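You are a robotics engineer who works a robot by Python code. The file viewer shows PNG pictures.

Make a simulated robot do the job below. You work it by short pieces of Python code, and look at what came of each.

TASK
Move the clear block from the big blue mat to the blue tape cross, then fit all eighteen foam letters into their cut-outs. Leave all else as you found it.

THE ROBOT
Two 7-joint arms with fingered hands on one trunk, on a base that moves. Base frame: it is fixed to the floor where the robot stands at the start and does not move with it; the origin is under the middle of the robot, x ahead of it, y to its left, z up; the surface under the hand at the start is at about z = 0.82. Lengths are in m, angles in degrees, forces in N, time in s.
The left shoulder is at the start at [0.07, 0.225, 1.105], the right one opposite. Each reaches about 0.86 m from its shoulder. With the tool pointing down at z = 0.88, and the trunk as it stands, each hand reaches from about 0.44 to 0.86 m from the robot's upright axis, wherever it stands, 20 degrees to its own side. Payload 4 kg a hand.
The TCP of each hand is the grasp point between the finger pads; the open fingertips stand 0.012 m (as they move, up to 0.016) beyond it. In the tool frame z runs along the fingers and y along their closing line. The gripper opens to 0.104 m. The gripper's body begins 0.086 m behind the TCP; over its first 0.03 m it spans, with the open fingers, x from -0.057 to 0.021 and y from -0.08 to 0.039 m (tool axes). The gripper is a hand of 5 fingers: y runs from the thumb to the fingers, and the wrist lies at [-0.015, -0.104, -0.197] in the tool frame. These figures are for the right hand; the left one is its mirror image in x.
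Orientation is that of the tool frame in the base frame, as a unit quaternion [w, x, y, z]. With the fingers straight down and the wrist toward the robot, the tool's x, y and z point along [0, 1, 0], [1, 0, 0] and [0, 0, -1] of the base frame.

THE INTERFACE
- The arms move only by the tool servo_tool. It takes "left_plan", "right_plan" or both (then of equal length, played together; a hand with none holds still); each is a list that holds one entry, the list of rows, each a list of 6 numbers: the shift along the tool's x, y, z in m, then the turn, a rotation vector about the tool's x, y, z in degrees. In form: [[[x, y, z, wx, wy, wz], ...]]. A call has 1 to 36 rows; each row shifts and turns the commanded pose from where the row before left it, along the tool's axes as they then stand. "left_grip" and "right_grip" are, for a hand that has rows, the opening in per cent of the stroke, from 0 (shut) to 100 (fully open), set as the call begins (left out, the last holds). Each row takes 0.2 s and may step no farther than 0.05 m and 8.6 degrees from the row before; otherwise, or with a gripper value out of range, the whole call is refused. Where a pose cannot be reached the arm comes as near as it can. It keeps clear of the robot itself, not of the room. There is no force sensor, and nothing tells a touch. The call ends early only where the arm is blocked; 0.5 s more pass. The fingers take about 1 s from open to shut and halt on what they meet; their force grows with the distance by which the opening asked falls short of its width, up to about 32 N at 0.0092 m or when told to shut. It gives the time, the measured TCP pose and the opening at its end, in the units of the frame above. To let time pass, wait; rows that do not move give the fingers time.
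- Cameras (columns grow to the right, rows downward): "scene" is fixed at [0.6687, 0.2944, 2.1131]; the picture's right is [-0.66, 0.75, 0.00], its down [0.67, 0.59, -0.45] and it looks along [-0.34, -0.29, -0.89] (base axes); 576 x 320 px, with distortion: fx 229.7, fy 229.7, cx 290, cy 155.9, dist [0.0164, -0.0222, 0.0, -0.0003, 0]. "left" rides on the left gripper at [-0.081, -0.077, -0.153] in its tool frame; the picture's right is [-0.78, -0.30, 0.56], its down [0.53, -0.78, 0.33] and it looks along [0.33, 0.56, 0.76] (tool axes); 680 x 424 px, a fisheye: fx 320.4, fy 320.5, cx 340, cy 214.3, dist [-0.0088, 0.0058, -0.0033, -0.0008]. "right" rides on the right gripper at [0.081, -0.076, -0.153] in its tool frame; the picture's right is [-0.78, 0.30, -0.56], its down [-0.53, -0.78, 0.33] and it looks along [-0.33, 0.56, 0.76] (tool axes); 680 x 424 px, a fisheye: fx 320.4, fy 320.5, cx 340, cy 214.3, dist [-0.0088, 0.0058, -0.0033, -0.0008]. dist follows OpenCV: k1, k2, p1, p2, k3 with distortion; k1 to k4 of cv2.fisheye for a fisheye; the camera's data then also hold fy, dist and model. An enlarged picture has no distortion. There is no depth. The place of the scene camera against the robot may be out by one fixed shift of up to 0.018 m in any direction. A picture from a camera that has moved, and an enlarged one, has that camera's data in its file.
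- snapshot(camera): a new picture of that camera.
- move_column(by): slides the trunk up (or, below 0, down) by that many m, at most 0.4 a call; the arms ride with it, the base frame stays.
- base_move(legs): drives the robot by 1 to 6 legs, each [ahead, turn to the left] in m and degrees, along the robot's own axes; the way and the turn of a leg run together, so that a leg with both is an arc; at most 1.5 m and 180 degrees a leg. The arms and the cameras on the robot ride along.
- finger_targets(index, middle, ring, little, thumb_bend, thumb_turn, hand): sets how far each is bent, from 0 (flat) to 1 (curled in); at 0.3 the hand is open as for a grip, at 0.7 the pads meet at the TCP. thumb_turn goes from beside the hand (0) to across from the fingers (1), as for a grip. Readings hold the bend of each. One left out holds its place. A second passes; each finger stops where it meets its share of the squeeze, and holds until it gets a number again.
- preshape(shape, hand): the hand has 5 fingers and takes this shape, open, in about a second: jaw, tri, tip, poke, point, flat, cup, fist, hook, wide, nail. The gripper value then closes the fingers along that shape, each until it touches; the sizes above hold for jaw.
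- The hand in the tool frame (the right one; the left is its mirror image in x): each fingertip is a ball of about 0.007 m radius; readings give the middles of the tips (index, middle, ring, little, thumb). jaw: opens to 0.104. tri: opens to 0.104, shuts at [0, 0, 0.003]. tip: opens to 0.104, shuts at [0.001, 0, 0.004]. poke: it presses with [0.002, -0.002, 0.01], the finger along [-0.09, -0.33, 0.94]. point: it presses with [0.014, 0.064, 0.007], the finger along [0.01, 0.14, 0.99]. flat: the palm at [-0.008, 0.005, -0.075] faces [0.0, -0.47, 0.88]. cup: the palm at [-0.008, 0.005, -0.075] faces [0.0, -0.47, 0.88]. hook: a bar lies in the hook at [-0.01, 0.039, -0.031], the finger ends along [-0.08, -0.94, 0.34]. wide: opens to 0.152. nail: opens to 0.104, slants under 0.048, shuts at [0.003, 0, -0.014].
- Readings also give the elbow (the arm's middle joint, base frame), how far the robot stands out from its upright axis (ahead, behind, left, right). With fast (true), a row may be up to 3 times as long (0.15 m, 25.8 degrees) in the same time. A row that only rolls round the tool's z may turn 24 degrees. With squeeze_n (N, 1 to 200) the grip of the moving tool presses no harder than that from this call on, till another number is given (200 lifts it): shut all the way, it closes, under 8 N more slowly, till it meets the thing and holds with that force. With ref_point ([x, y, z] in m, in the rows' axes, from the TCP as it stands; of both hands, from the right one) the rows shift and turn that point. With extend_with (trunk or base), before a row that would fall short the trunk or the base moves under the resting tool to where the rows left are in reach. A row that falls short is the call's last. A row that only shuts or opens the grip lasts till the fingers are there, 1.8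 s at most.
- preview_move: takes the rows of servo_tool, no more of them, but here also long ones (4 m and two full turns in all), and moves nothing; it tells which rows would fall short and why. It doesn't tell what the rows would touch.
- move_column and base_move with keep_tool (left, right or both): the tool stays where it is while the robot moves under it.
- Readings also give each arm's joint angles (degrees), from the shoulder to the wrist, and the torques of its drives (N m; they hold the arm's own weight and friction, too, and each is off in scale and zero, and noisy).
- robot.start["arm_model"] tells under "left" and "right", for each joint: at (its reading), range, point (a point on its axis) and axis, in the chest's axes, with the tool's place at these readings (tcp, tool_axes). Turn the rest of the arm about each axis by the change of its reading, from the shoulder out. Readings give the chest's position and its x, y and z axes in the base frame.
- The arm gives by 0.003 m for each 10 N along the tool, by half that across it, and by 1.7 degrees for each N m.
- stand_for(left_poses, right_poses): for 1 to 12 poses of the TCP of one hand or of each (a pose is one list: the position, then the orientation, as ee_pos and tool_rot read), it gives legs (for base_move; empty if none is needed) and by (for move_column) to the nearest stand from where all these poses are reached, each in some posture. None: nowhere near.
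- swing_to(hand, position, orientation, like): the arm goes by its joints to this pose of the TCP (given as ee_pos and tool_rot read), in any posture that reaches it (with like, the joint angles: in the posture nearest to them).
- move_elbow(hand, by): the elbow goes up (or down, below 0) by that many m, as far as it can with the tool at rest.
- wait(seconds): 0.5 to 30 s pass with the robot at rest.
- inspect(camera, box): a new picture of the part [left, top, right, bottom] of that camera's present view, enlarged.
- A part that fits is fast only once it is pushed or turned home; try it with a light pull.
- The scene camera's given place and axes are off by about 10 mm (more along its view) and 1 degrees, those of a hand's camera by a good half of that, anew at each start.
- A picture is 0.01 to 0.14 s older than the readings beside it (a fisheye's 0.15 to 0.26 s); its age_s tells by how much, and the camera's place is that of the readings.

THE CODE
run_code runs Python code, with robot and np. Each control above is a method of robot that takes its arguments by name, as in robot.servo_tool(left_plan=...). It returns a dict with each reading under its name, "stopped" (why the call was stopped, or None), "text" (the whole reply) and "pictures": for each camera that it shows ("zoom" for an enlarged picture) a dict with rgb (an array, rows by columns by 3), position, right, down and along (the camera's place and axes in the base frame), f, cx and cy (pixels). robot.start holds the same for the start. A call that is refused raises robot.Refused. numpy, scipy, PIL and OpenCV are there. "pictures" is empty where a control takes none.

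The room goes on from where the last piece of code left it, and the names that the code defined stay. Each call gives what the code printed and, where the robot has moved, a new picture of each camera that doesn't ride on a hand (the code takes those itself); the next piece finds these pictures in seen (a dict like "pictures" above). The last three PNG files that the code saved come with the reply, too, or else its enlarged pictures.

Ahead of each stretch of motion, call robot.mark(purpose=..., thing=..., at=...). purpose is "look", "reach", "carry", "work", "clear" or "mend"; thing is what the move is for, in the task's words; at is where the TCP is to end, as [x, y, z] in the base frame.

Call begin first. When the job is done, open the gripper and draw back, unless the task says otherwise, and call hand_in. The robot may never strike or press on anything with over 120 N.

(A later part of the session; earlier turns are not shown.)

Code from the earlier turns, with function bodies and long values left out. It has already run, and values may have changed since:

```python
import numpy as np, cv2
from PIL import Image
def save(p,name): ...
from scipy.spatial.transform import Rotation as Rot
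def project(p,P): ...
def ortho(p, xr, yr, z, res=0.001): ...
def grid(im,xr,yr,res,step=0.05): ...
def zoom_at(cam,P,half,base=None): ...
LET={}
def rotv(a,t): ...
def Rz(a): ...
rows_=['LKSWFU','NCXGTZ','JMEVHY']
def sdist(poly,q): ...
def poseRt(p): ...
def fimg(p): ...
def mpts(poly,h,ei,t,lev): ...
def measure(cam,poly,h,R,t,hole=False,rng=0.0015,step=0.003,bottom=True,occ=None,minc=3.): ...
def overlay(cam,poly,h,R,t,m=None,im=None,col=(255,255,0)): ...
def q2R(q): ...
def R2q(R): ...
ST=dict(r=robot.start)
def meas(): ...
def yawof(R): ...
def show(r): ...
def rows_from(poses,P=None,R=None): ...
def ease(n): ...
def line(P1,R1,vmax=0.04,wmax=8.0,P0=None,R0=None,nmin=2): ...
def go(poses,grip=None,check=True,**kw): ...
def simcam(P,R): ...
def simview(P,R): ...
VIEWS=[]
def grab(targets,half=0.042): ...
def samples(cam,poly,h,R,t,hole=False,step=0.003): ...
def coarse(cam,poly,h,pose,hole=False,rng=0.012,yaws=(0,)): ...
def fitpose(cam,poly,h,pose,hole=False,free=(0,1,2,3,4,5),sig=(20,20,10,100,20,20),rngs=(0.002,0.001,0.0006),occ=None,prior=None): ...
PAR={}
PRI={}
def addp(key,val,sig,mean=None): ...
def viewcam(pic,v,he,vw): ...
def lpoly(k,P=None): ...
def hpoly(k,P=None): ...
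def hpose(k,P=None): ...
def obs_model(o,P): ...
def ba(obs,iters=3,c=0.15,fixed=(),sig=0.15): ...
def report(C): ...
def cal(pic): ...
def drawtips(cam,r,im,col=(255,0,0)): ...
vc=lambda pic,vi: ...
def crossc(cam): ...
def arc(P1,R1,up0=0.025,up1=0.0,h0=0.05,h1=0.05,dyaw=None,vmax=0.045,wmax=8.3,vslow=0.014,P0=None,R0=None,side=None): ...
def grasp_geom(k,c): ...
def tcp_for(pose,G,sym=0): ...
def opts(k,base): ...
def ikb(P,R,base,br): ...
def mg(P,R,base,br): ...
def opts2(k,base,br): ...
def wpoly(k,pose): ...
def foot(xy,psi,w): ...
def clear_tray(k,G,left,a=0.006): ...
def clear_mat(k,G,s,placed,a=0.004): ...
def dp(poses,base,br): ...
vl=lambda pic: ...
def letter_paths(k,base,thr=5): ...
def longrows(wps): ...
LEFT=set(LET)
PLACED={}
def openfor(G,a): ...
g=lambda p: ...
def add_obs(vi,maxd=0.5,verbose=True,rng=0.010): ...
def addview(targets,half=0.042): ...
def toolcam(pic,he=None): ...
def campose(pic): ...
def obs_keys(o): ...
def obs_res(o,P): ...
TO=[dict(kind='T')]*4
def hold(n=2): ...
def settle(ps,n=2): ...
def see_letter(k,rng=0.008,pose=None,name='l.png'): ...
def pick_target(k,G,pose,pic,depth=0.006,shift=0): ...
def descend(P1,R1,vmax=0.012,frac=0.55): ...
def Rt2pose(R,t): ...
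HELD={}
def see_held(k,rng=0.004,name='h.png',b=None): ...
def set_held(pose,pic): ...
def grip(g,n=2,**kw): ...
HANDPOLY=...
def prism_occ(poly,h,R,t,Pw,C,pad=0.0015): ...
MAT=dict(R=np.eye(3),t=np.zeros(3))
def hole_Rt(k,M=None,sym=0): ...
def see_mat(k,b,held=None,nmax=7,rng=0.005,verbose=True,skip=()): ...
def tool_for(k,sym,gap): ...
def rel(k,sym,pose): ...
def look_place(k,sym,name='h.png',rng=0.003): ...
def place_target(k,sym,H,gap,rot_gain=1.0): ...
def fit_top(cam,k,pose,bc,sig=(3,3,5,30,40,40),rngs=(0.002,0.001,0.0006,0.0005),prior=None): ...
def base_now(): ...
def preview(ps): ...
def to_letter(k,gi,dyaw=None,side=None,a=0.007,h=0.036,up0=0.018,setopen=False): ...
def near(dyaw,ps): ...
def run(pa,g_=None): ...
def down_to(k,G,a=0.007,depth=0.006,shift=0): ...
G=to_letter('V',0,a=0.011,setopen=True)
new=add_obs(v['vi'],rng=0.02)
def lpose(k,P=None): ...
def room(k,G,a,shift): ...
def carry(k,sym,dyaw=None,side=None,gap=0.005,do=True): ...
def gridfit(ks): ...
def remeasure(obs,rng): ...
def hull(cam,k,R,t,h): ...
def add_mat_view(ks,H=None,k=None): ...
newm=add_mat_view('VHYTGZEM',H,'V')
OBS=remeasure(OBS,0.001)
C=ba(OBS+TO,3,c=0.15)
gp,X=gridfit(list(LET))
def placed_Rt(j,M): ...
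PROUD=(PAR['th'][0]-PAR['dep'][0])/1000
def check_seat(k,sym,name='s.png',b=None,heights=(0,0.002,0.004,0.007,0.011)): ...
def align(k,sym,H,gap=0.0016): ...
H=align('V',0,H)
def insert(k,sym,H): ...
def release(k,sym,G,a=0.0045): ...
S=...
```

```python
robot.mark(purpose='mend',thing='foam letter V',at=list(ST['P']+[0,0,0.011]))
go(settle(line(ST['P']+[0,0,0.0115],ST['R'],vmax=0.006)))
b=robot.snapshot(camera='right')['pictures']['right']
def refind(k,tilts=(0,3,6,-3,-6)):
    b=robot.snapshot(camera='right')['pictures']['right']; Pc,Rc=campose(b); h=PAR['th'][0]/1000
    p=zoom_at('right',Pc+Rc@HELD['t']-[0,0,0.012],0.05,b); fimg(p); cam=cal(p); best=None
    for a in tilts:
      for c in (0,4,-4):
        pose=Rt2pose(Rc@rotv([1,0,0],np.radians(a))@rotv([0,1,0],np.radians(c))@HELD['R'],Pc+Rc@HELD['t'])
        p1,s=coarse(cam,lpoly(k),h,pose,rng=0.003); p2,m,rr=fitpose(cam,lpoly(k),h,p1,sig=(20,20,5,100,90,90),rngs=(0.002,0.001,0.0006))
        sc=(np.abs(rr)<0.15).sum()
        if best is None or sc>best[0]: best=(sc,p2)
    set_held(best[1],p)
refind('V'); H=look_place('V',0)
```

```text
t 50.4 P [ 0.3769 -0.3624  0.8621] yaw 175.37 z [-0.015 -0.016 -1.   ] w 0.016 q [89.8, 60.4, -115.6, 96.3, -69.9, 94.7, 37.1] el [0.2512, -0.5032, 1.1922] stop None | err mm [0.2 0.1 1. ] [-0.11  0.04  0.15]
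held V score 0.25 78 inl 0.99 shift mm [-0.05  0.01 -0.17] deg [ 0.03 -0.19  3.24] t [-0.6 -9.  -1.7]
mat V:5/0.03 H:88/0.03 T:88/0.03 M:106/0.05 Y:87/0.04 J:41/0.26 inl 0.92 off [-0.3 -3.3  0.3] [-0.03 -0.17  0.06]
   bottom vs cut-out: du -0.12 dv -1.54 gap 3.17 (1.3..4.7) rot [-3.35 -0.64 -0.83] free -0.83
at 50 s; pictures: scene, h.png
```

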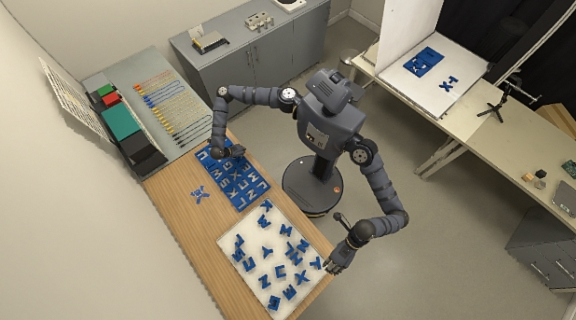

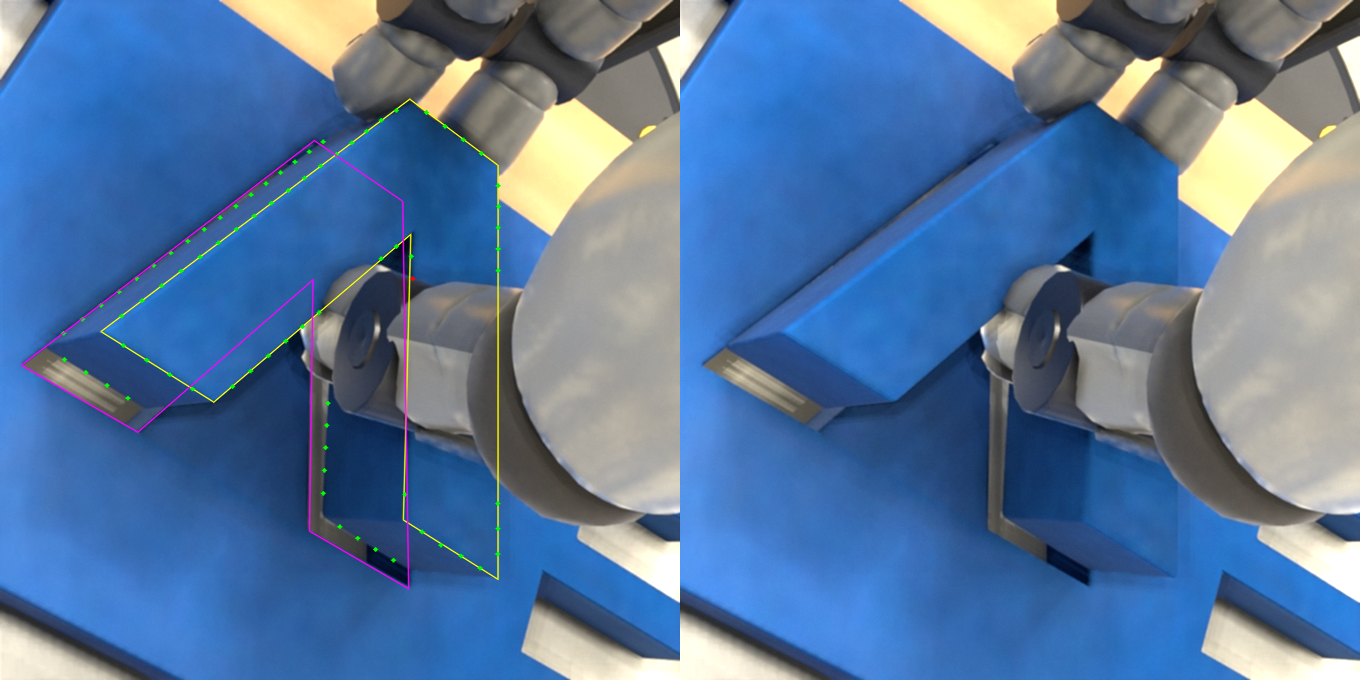

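```python
Msave=dict(MAT)
items,inl,n=see_mat('V',S['base'],skip=('V',)) if False else (None,None,None)
Sp=S['pic']; cam=cal(Sp)
# mat pose in the stuck view from the printed fit, refined on the rim seen in that picture
Ms_=dict(R=Rot.from_rotvec(np.radians([0.1,-0.06,0.05])).as_matrix()); Ms_['t']=hpose('V')[:3]+np.array([-0.0004,-0.0025,0.0005])-Ms_['R']@hpose('V')[:3]
Rh,t_h=hole_Rt('V',Ms_); R=Rh@Rot.from_rotvec(np.radians(S['rv'])).as_matrix(); t=t_h+Rh@S['c']
poly=lpoly('V'); th=PAR['th'][0]/1000
Bt=(np.c_[poly,np.full(len(poly),-th)]@R.T+t-t_h)@Rh; print(np.round(Bt*1000,2)); print(np.round(hpoly('V')*1000,2)); print(np.round(poly*1000,2))
up=lambda p,x0,y0,w,s:dict(p,rgb=cv2.resize(p['rgb'][y0:y0+w,x0:x0+w],None,fx=s,fy=s,interpolation=cv2.INTER_CUBIC),f=p['f']*s,cx=(p['cx']-x0+0.5)*s-0.5,cy=(p['cy']-y0+0.5)*s-0.5)
ims=[]
for x0,y0 in [(50,280),(280,90),(310,440)]:
    u=up(cam,x0,y0,160,3); raw=np.clip(u['rgb']*2.,0,255).astype(np.uint8); im=overlay(u,hpoly('V'),0,Rh,t_h,im=raw.copy(),col=(255,0,255)); im=overlay(u,poly,0,R,t,im=im); im=overlay(u,poly,0,R,t-R[:,2]*th,im=im,col=(0,255,0)); ims.append(np.vstack([raw,im]))
Image.fromarray(np.hstack(ims)).save('an.png')
```

```text
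[[ 31.78  24.44  -4.75]
 [ 15.28  24.58  -4.71]
 [ -0.05  -8.31  -1.  ]
 [-14.92  24.79  -4.63]
 [-31.35  24.96  -4.59]
 [ -8.73 -25.49   0.94]
 [  8.57 -25.59   0.89]]
[[ 32.76  25.99]
 [ 14.52  26.01]
 [ -0.1   -5.99]
 [-14.65  26.06]
 [-32.88  26.14]
 [ -9.22 -26.1 ]
 [  9.14 -26.08]]
[[ 31.52  25.19]
 [ 15.02  25.23]
 [ -0.11  -7.96]
 [-15.18  25.25]
 [-31.61  25.32]
 [ -8.69 -25.3 ]
 [  8.61 -25.29]]
at 50 s; pictures: an.png
```

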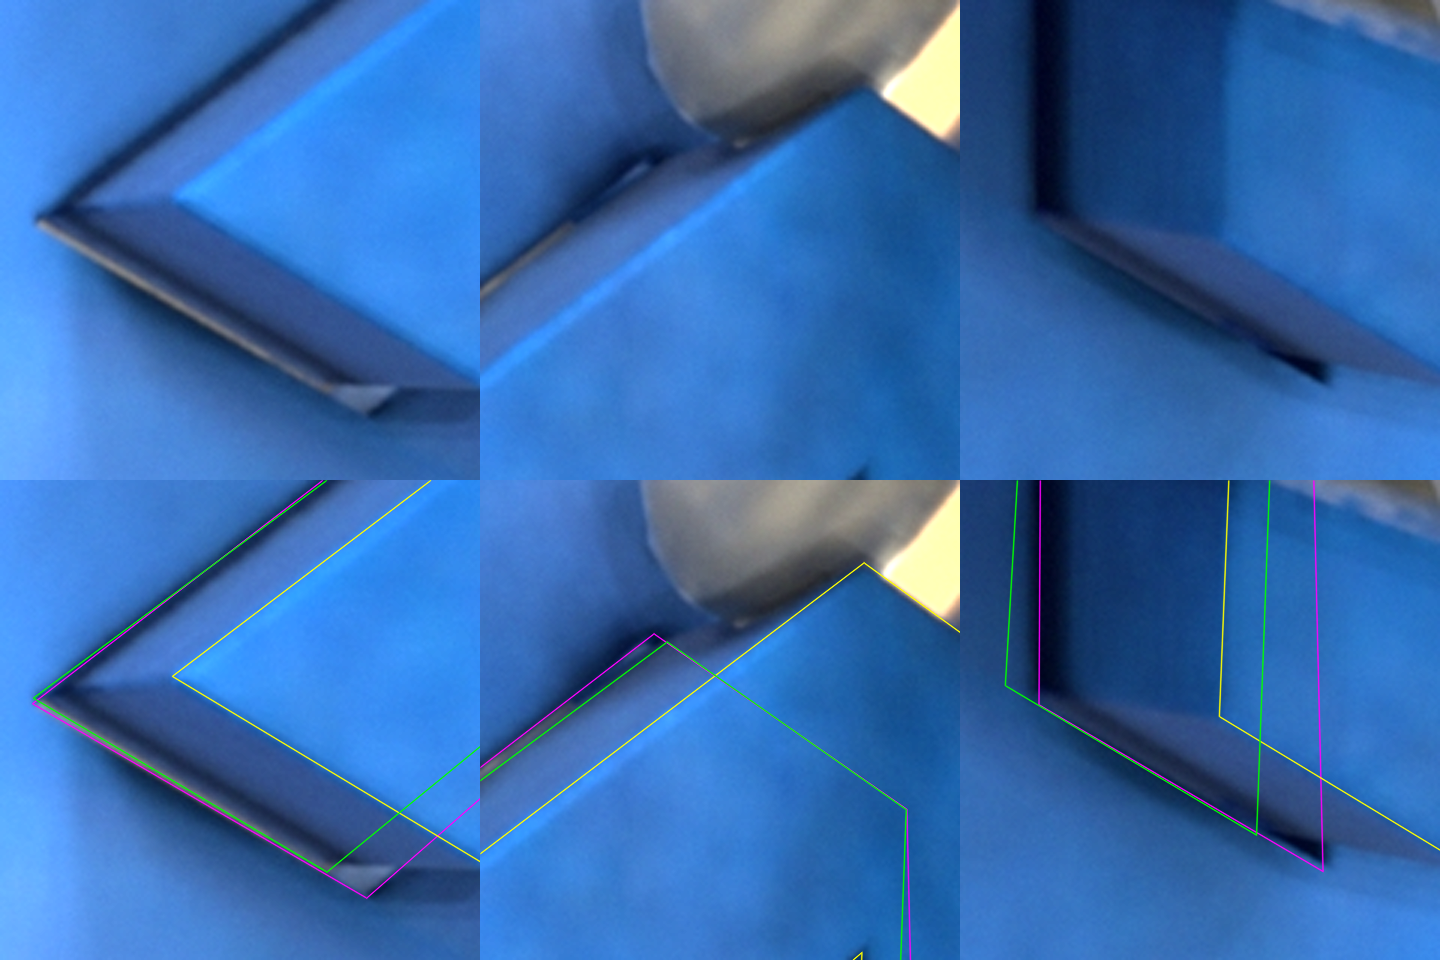

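```python
BIAS=dict(z=0.0007)
def look_place(k,sym,name='h.png',rng=0.003):
    H=see_held(k,rng=rng,name=None); items,inl,n=see_mat(k,H['base'],H['pose'])
    d=H['pose'][:3]-H['cam']['position']; H['raw']=H['pose'].copy(); H['pose'][:3]+=d/abs(d[2])*BIAS['z']; set_held(H['pose'],H['pic'])
    H['rel']=rel(k,sym,H['pose']); H['minl']=inl; H['mn']=n
    im=overlay(H['cam'],hpoly(k),0,*hole_Rt(k),im=H['im'],col=(255,0,255))
    if name: Image.fromarray(np.hstack([im,np.clip(H['pic']['rgb']*1.5,0,255).astype(np.uint8)])).save(name)
    return H
def align(k,sym,H,gap=0.0011):
    Pt,Rt=place_target(k,sym,H,gap); dz=ST['P'][2]-Pt[2]; mid=Pt+[0,0,min(0.003,max(0.0,dz*0.8))]
    ps=line(mid,Rt,vmax=0.005,nmin=1)+[(Pt,Rt)]
    go(settle(ps)); return look_place(k,sym)
H=look_place('V',0,name=None)
H=align('V',0,H)
```

```text
held V score 0.24 78 inl 0.97 shift mm [0.05 0.   0.05] deg [-0.02 -0.14  3.3 ] t [-0.6 -9.1 -1.7]
mat V:5/0.02 G:89/0.05 H:89/0.03 T:88/0.03 M:106/0.06 Y:87/0.04 J:41/0.27 inl 0.93 off [-0.3 -3.3  0.3] [-0.03 -0.2   0.07]
   bottom vs cut-out: du -0.50 dv -1.85 gap 2.53 (0.7..4.1) rot [-3.45 -0.61 -0.86] free -1.14
   move [ 0.55 -0.91 -1.93] [ 0.14 -3.5   0.86]
t 51.4 P [ 0.3772 -0.3643  0.8612] yaw 176.20 z [ 0.045 -0.01  -0.999] w 0.016 q [90.2, 62.5, -115.3, 99.1, -72.6, 92.3, 37.2] el [0.238, -0.5092, 1.1951] stop None | err mm [-0.  -0.9  2. ] [0.09 0.13 0.12]
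held V score 0.24 78 inl 0.97 shift mm [ 0.16 -0.39  0.62] deg [-0.11  0.06 -0.41] t [-0.6 -9.  -1.6]
mat G:88/0.04 H:100/0.04 T:77/0.03 M:106/0.05 Y:87/0.04 J:45/0.23 inl 0.93 off [ 0.7 -2.7 -1.1] [-0.   -0.21  0.02]
   bottom vs cut-out: du 0.31 dv 0.39 gap 2.31 (2.2..2.4) rot [ 0.19  0.09 -0.18] free 0.29
at 51 s; pictures: scene, h.png
```

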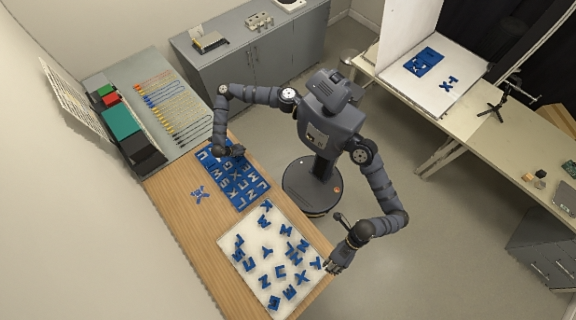

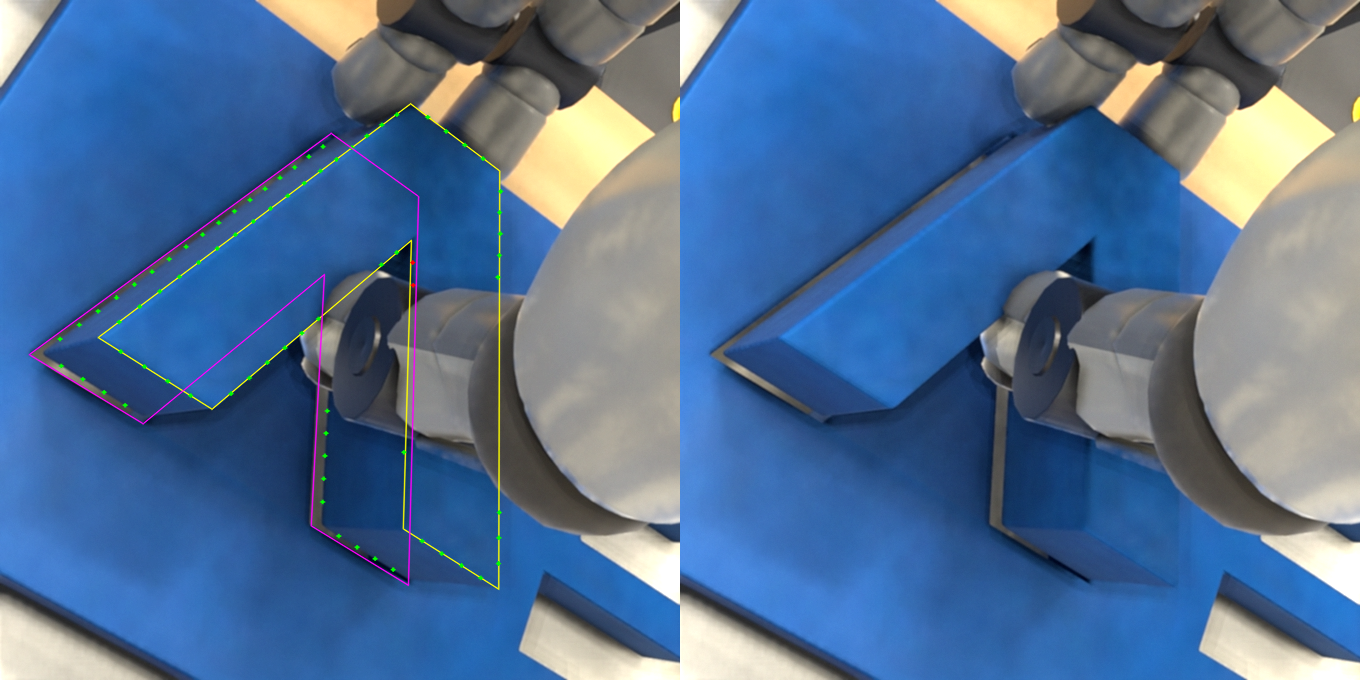

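```python
Pt,Rt=place_target('V',0,H,-0.0025); Pt[:2]=ST['P'][:2]+0.6*(Pt[:2]-ST['P'][:2])
robot.mark(purpose='carry',thing='foam letter V',at=list(Pt-[0,0,0.005]))
go(settle(descend(Pt,ST['R'],vmax=0.003,frac=0.3)))
S=check_seat('V',0,name='s0.png',heights=(0.008,0.0095,0.011)); PLACED.pop('V')
```

```text
move [-0.25  0.35 -4.78] [-0.07  0.2   0.18]
t 52.4 P [ 0.378  -0.3645  0.8561] yaw 176.20 z [ 0.045 -0.01  -0.999] w 0.016 q [89.6, 62.3, -115.4, 98.9, -72.8, 91.7, 37.0] el [0.2377, -0.5088, 1.194] stop None | err mm [ 0.9 -1.3  1.7] [0.09 0.13 0.12]
mat G:82/0.03 H:99/0.05 T:77/0.03 M:107/0.05 Y:87/0.04 J:37/0.27 inl 0.93 off [ 1.1 -3.   0.7] [-0.02 -0.01  0.08]
   seat V du 1.03 dv 0.31 proud 9.84 (9.3..10.6) rot [ 0.9   0.66 -0.06] 74 inl 0.88
at 52 s; pictures: scene, s0.png
```

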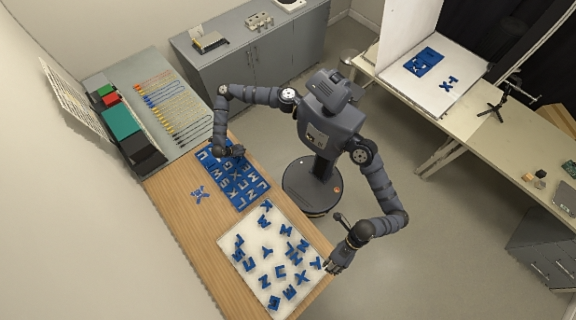

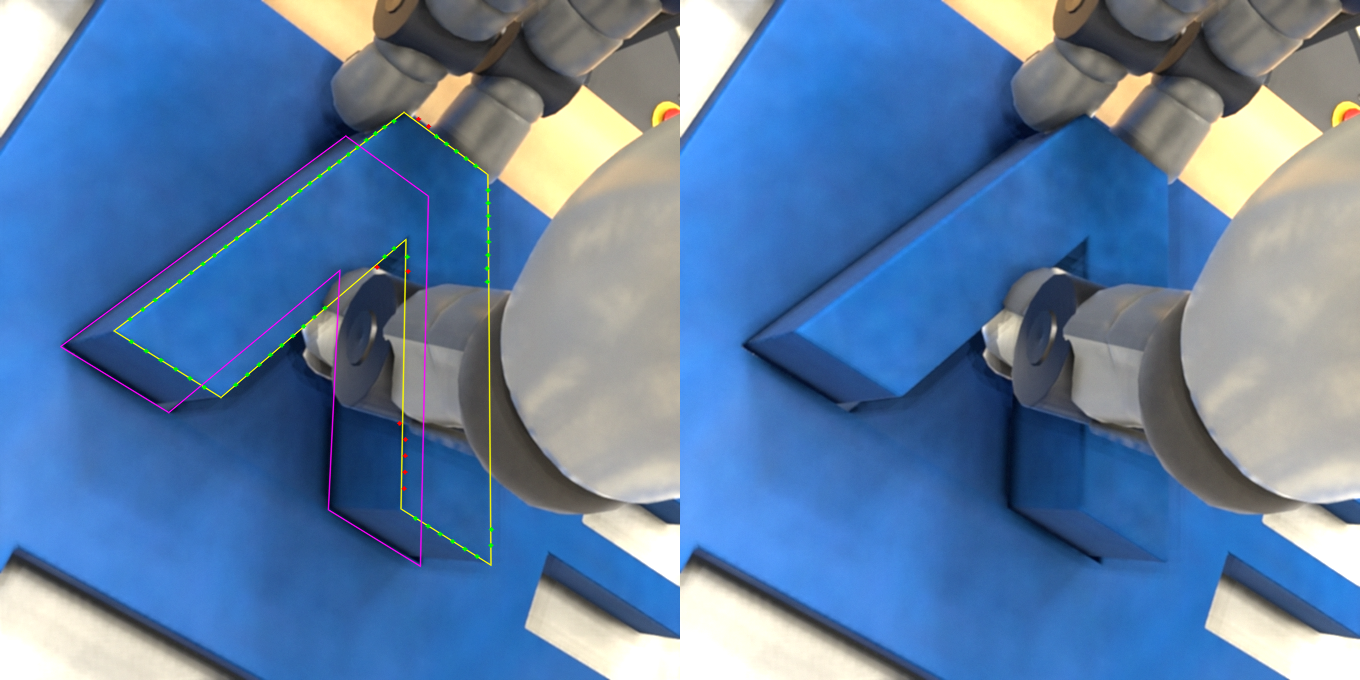

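```python
def maxdepth():
    tips=np.array(ST['r']['right_fingertips'])[[0,1,4]].copy(); tips[:,2]=0.004
    z=((tips-HELD['t'])@HELD['R'])[:,2]; return min(0.0095,z.min()-0.007+PAR['th'][0]/1000-0.0008)
d=maxdepth(); print(d)
go(settle(line(ST['P']-[0,0,d-0.0025],ST['R'],vmax=0.003)))
S=check_seat('V',0,name='s0.png',heights=(0.003,0.005,0.008,0.011)); PLACED.pop('V')
if S['top'].max()<0.008: S=release('V',0,G)
```

```text
0.007031043214063422
t 53.3 P [ 0.3776 -0.3633  0.8506] yaw 176.20 z [ 0.045 -0.01  -0.999] w 0.016 q [89.1, 62.0, -115.5, 98.5, -73.0, 91.3, 36.8] el [0.2405, -0.5071, 1.1923] stop None | err mm [ 0.5 -0.1  0.7] [0.09 0.13 0.12]
mat G:98/0.03 H:101/0.05 T:81/0.04 M:99/0.05 Y:87/0.04 J:32/0.30 inl 0.93 off [ 1.2 -2.7 -1.3] [ 0.02 -0.06  0.08]
   seat V du 0.68 dv 0.27 proud 5.31 (5.1..5.6) rot [ 0.57 -0.02 -0.29] 74 inl 0.91
t 54.9 P [ 0.3776 -0.3634  0.8506] yaw 176.04 z [ 0.045 -0.01  -0.999] w 0.0424 q [89.1, 62.0, -115.5, 98.5, -73.0, 91.3, 36.8] el [0.2405, -0.5071, 1.1923] stop None | err mm [ 0.5 -0.2  0.7] [ 0.1   0.12 -0.04]
tips [[0.0076, 0.0271, 0.0047], [-0.0089, 0.0282, 0.0033], [0.0003, -0.0286, 0.0026]]
mat G:97/0.03 H:99/0.04 T:81/0.03 M:98/0.06 Y:87/0.04 J:32/0.33 inl 0.94 off [ 1.2 -2.7 -1.1] [ 0.01 -0.09  0.09]
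   seat V du -0.12 dv 0.57 proud 0.31 (0.2..0.5) rot [ 0.27  0.16 -0.14] 79 inl 0.97
at 55 s; pictures: scene, s0.png, s.png
```

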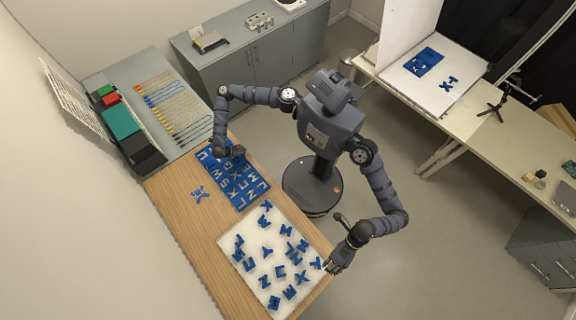

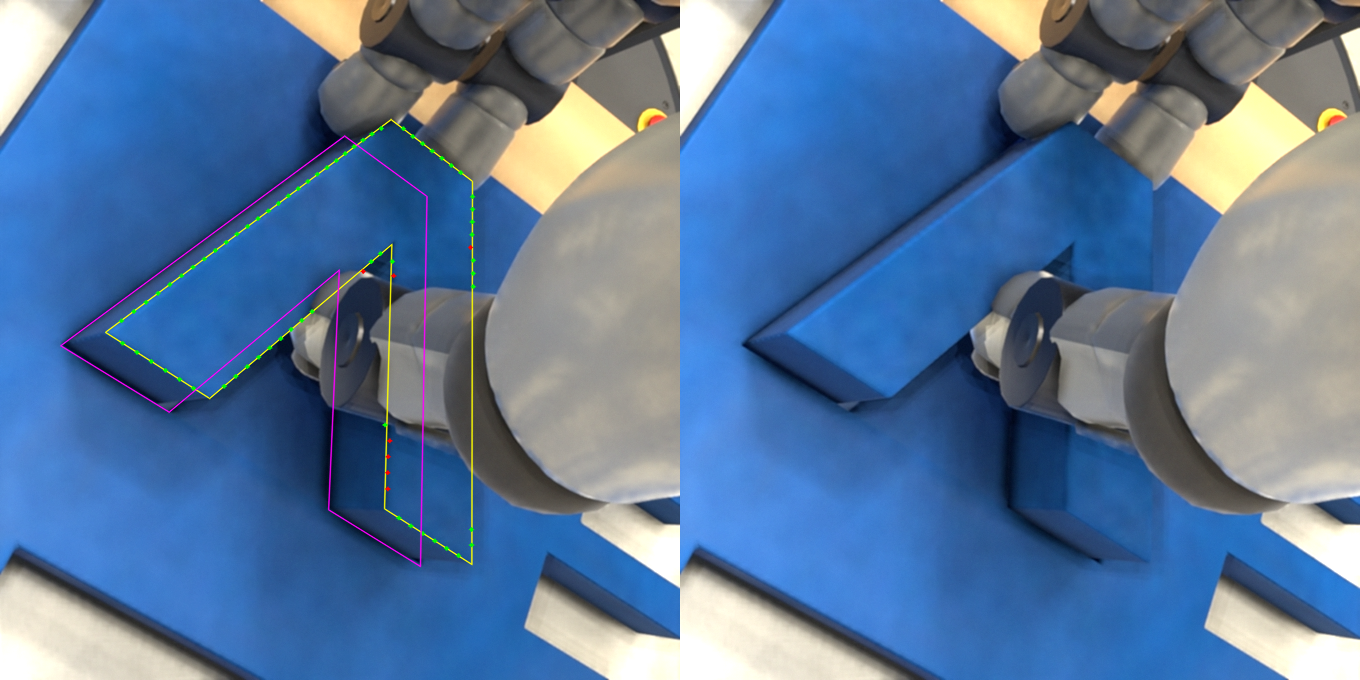

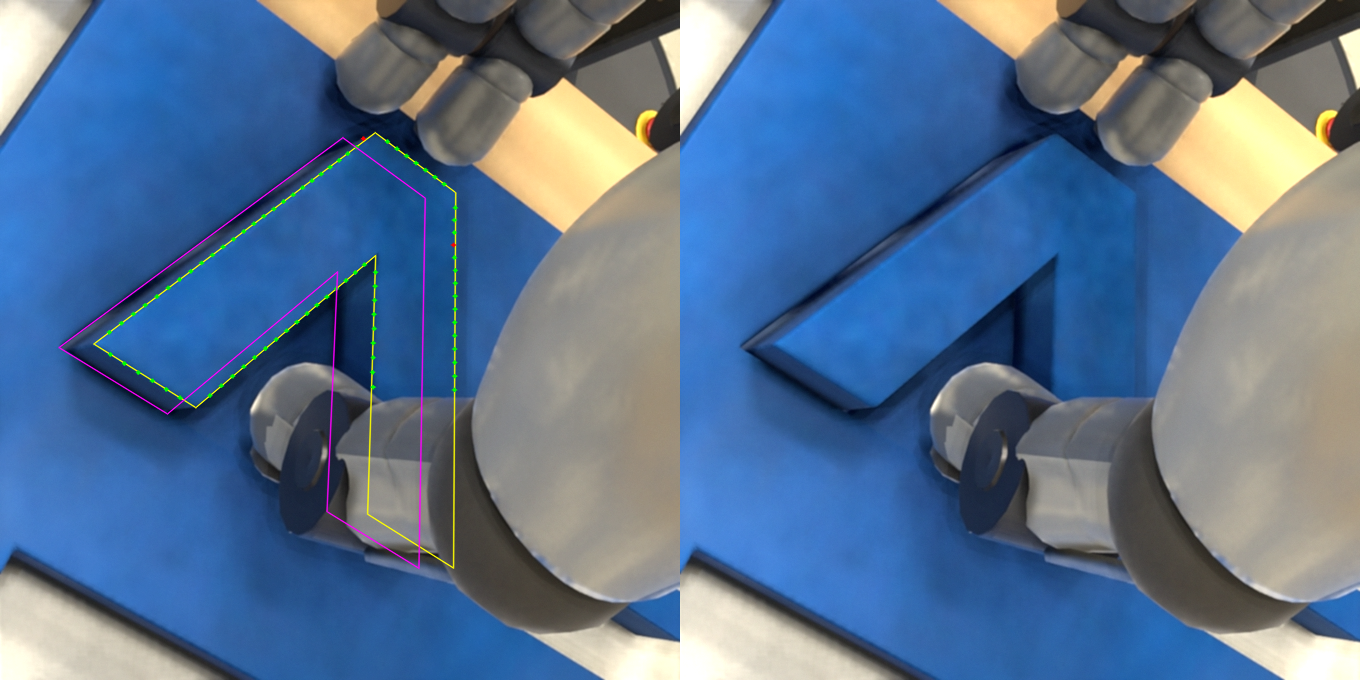

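```python
BIAS['z']=0.00045; ST['matoff']=[0,-0.003,-0.0003]
def insert(k,sym,H,gain=0.7):
    depth=maxdepth(); Pt,Rt=place_target(k,sym,H,-depth); Pt[:2]=ST['P'][:2]+gain*(Pt[:2]-ST['P'][:2])
    robot.mark(purpose='carry',thing='foam letter '+k,at=list(Pt))
    go(settle(descend(Pt,ST['R'],vmax=0.004,frac=0.15)))
    exp=PAR['dep'][0]/1000-depth
    S=check_seat(k,sym,name='s0.png',heights=(exp-0.001,exp+0.001,0.008,0.011)); PLACED.pop(k); print('   expected proud %.1f'%(exp*1000)); S['ok']=S['top'].max()<0.008 and np.abs(S['rv']).max()<3
    return S
G=to_letter('K',0,a=0.0065)
pose,pic,s,inl=see_letter('K')
v=addview({('L',j):lpose(j)[:3] for j in LEFT},half=0.046); save(v['base'],'r.png')
xr_,yr_=(0.42,0.54),(-0.08,0.04); pk=zoom_at('right',[0.465,-0.02,0.84],0.05,v['base']); off=pose[:3]-lpose('K')[:3]
zr=lpose('K')[2]-0.011
ck=cal(pk); ck['position']=ck['position']-off
Image.fromarray(np.hstack([grid(ortho(c,xr_,yr_,zr,0.0002)[0],xr_,yr_,0.0002,0.01)[:600,:600] for c in (ck,vc(VIEWS[1]['pics']['L','K'],1))])).save('rim.png'); print(ck['position'],vc(VIEWS[1]['pics']['L','K'],1)['position'])
```

```text
room on tray [('rim', np.float64(-9.6)), ('rim', np.float64(-3.1)), ('W', np.float64(19.4))]
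13 rows
t 58.1 P [ 0.4768 -0.0221  0.8829] yaw 176.84 z [ 0.  0. -1.] w 0.0424 q [84.6, 7.3, -105.0, 62.7, -56.4, 94.4, 55.5] el [0.3966, -0.2466, 1.1655] stop None | err mm [ 0.2 -1.7  1.5] [-0.    0.    0.05]
letter K score 0.26 80 inl 0.99 vs model [ 1.8 -1.   0.2 -0.7 -0.5 -0.7]
[ 0.54468231 -0.09905611  1.02619802] [0.51140788 0.02696236 1.19776588]
at 58 s; pictures: scene, l.png, r.png, rim.png
```

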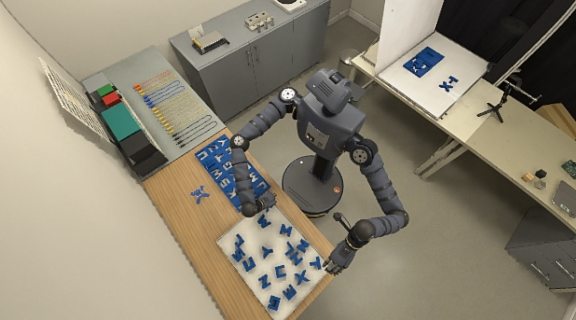

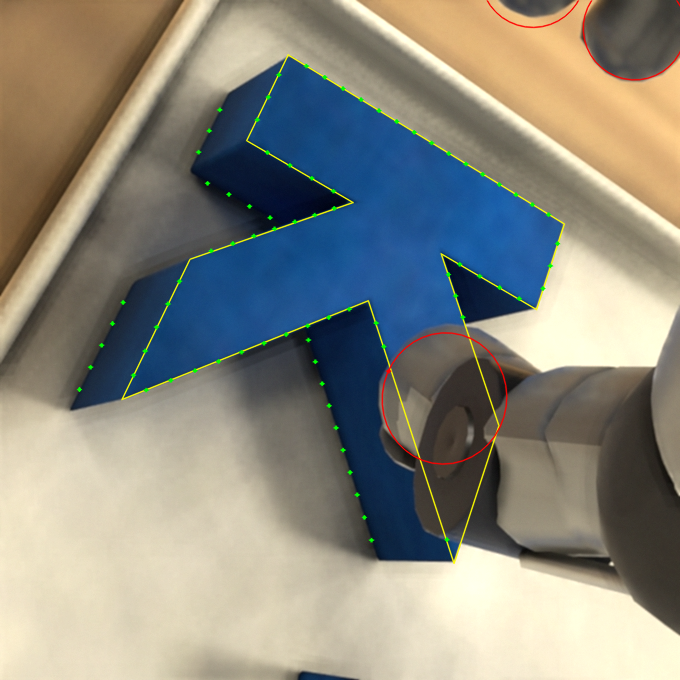

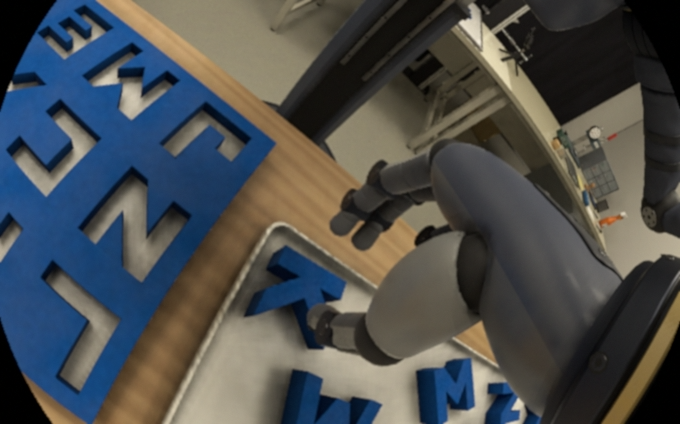

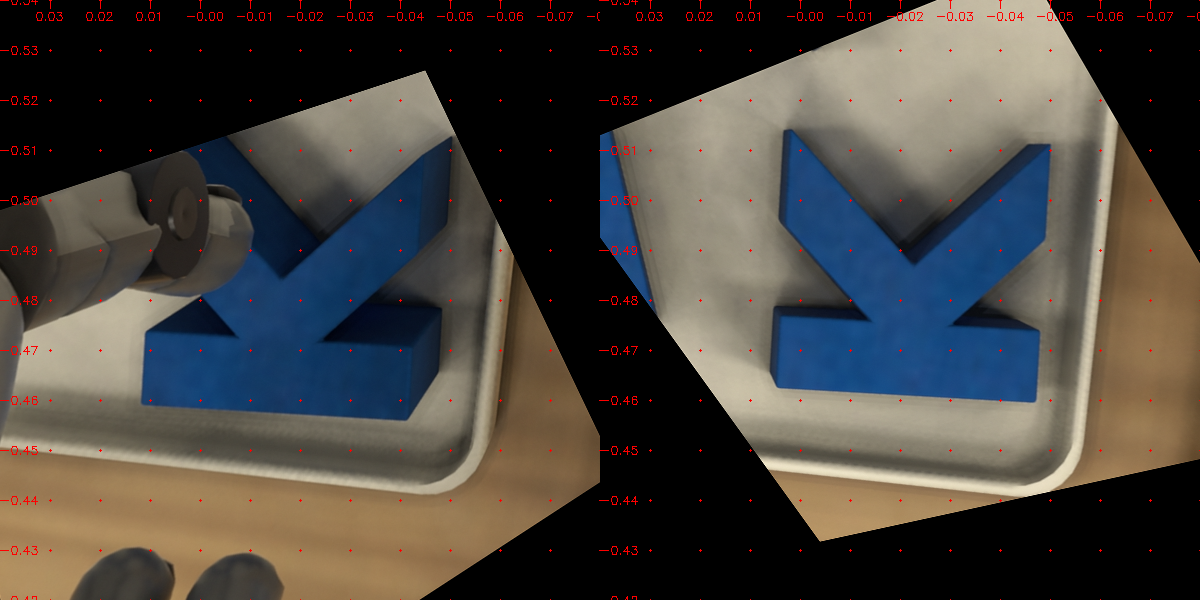

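```python
def pick(k,G,a=0.007,depth=0.0055,shift=0,tol=0.0028):
    e=down_to(k,G,a=a,depth=depth,shift=shift)
    if np.abs(e[:2]).max()>tol or abs(e[2])>0.002: print('off',e); return None
    grip(0,n=8,squeeze_n=8); ST['open']=0
    return see_held(k,rng=0.006)
H=pick('K',G,a=0.007,depth=0.0047,shift=-0.004)
```

```text
letter K score 0.26 80 inl 0.99 vs model [ 1.8 -1.   0.2 -0.6 -0.5 -0.7]
move [  5.    0.1 -36. ] dyaw -0.20
t 59.6 P [ 0.4816 -0.0208  0.8461] yaw 176.84 z [ 0.  0. -1.] w 0.0424 q [80.9, 4.9, -106.3, 57.2, -58.3, 93.1, 52.0] el [0.3949, -0.233, 1.1458] stop None | err mm [-0.1 -0.4  0.7] [-0.    0.    0.25]
letter K score 0.27 78 inl 1.00 vs model [-0.7  0.3 -0.5  3.5  0.5 -0.5]
move [ 0.  -0.6  0.5] dyaw -0.03
t 62.4 P [ 0.4817 -0.021   0.8464] yaw 176.84 z [ 0.  0. -1.] w 0.0237 q [81.0, 5.0, -106.3, 57.2, -58.4, 93.1, 52.0] el [0.3932, -0.2342, 1.1425] stop None | err mm [ 0.  -0.6  1. ] [-0.    0.    0.25]
tips [[0.0087, 0.0176, 0.0042], [-0.0082, 0.0187, 0.0041], [0.0001, -0.022, 0.0031]]
held K score 0.25 70 inl 0.93 shift mm [ 6.08 -0.3  -0.61] deg [-1.11  0.09 -0.21] t [  0.6 -13.2  -1. ]
at 62 s; pictures: scene, l.png, l2.png, h.png
```

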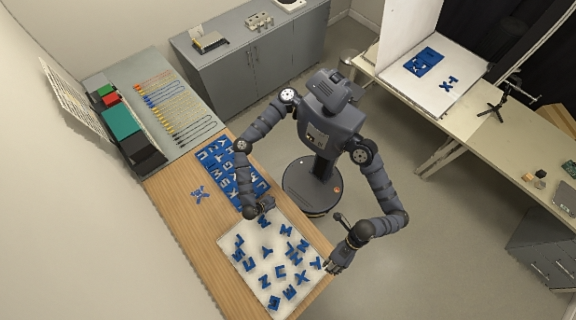

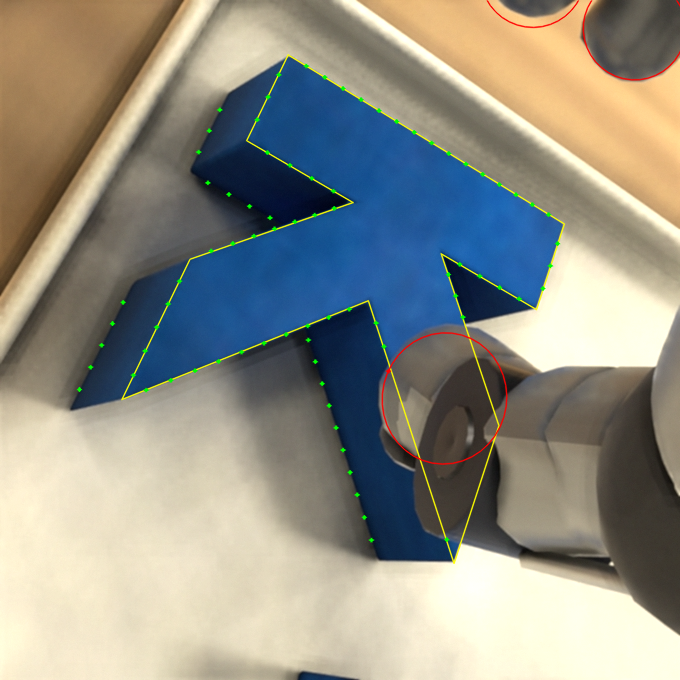

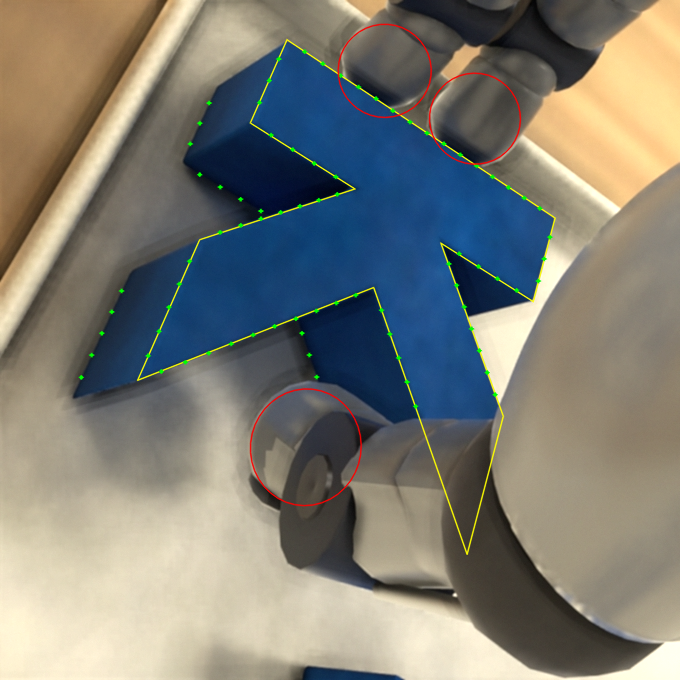

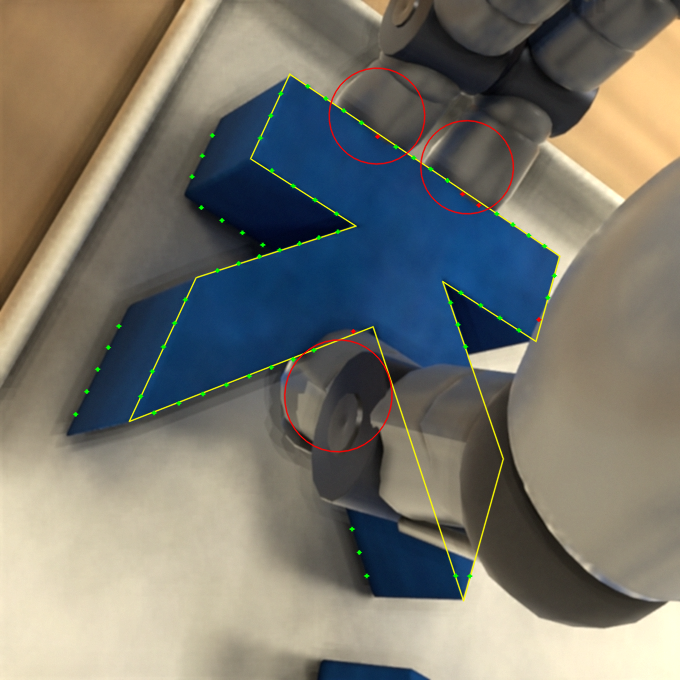

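```python
MAT.update(R=np.eye(3),t=np.zeros(3)); items,inl,n=see_mat('N',H['base'])
newm=add_mat_view('NJLMCK'); print([(o['k'],len(o['m']['t'])) for o in newm])
OBS=OBS+newm
FIX=('he','zH','zL','th','dep','cl','my')
ba(OBS,2,c=0.4,fixed=FIX); OBS=remeasure(OBS,0.001); C=ba(OBS,3,c=0.15,fixed=FIX)
gp,X=gridfit(list(LET)); print({k:np.round(PAR['Hp',k]-gp[k],1).tolist() for k in gp})
for o in OBS:
    r_=obs_res(o,PAR)
    if np.median(np.abs(r_))>0.08 or (np.abs(r_)<0.25).mean()<0.88: print(o['vi'],o['kind'],o['k'],len(r_),np.median(np.abs(r_)).round(2),(np.abs(r_)<0.25).mean().round(2))
H=carry('K',0,gap=0.0055)
```

```text
mat N:89/0.05 J:84/0.13 M:110/0.06 inl 0.89 off [ 1.4 -0.5 -0.5] [0.   0.01 0.06]
[('N', 87), ('J', 86), ('L', 65), ('M', 110)]
n 9946 med 0.038 inl 0.982 step 0.43
n 9934 med 0.036 inl 0.98 step 0.2
{'L': [0.1, 0.0], 'K': [0.1, 0.0], 'S': [-0.1, -0.1], 'W': [0.1, 0.1], 'F': [-0.1, 0.1], 'U': [-0.1, 0.0], 'N': [-0.3, -0.0], 'C': [0.0, 0.0], 'X': [-0.0, -0.1], 'G': [0.0, -0.1], 'T': [0.2, -0.1], 'Z': [0.0, -0.0], 'J': [0.1, -0.1], 'M': [0.0, 0.1], 'E': [0.0, -0.0], 'V': [-0.1, 0.1], 'H': [-0.0, 0.1], 'Y': [0.0, -0.1]}
0 L U 107 0.09 0.98
0 L X 98 0.06 0.8
1 L X 107 0.11 0.9
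2 H J 55 0.05 0.84
3 H C 100 0.03 0.87
16 rows every row is in reach
t 65.8 P [ 0.5585 -0.2128  0.8651] yaw 83.46 z [-0.008  0.004 -1.   ] w 0.0235 q [84.2, 47.1, -106.4, 78.0, -51.3, 51.1, 108.1] el [0.3047, -0.455, 1.1728] stop None | err mm [-1.6  0.3  0.8] [-0.04  0.16  0.14]
[[0.0087, 0.0176, 0.0042], [-0.0082, 0.0175, 0.0039], [0.0001, -0.022, 0.0031]]
held K score 0.24 70 inl 0.94 shift mm [ 0.04 -0.18 -0.21] deg [ 0.2   0.39 -1.03] t [  0.5 -13.4  -0.7]
mat K:14/0.02 C:109/0.04 N:114/0.05 X:98/0.04 M:108/0.06 J:80/0.07 inl 0.95 off [ 0.8 -1.6 -0.1] [-0.07 -0.13  0.07]
   bottom vs cut-out: du 1.07 dv 0.79 gap 4.84 (4.2..5.5) rot [0.84 0.58 0.2 ] free -0.64
at 66 s; pictures: scene, h.png, r.png
```

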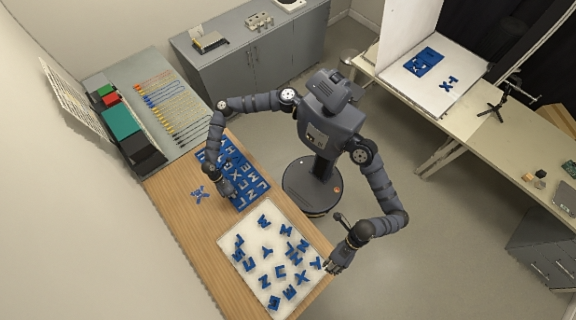

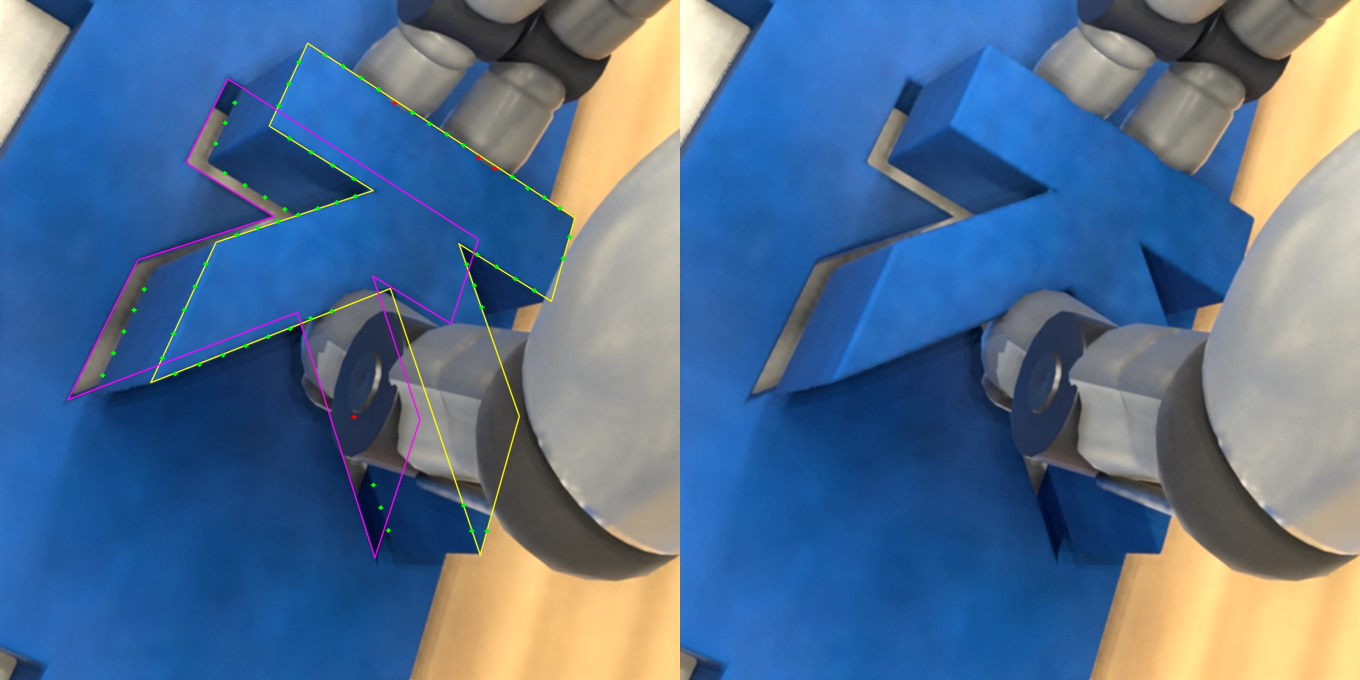

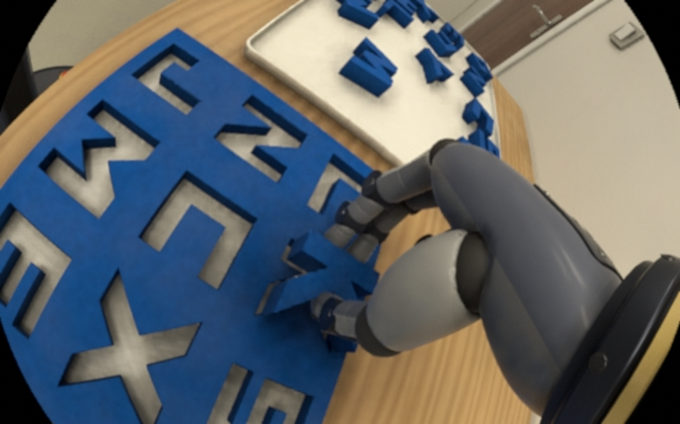

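```python
def settle(ps,n=3): return ps+[ps[-1]]*n
def place(k,sym,G,H,a=0.0045):
    assert H['inl']>0.8 and H['minl']>0.8 and H['mn']>80
    for i in range(3):
        H=align(k,sym,H,gap=0.0009)
        if H['rel']['free']>0.00030 and H['inl']>0.8 and H['minl']>0.8: break
        if H['rel']['free']>0.0 and H['rel']['zmin']>0.0008 and H['inl']>0.8 and H['minl']>0.8: break
        return H,None
    S=insert(k,sym,H)
    if S['ok']: S=release(k,sym,G,a)
    return H,S
H,S=place('K',0,G,H)
```

```text
move [-0.26  1.32 -4.07] [-0.46  0.91 -0.2 ]
t 66.9 P [ 0.5596 -0.2114  0.8602] yaw 83.47 z [-0.018 -0.005 -1.   ] w 0.0235 q [84.0, 46.3, -106.8, 77.1, -51.5, 51.4, 108.6] el [0.3104, -0.45, 1.1699] stop None | err mm [-0.3  0.4  0. ] [-0.12 -0.14  0.35]
held K score 0.24 71 inl 0.93 shift mm [-0.22 -0.15  0.5 ] deg [-0.01 -0.27 -0.2 ] t [  0.5 -13.4  -0.8]
mat C:109/0.03 N:114/0.05 X:106/0.05 M:108/0.06 J:80/0.07 inl 0.97 off [-0.5 -2.6 -0.3] [-0.04  0.1  -0.  ]
   bottom vs cut-out: du 0.57 dv 0.09 gap 0.74 (0.5..1.0) rot [ 0.33 -0.19  0.3 ] free 0.15
at 67 s; pictures: scene, h.png
```

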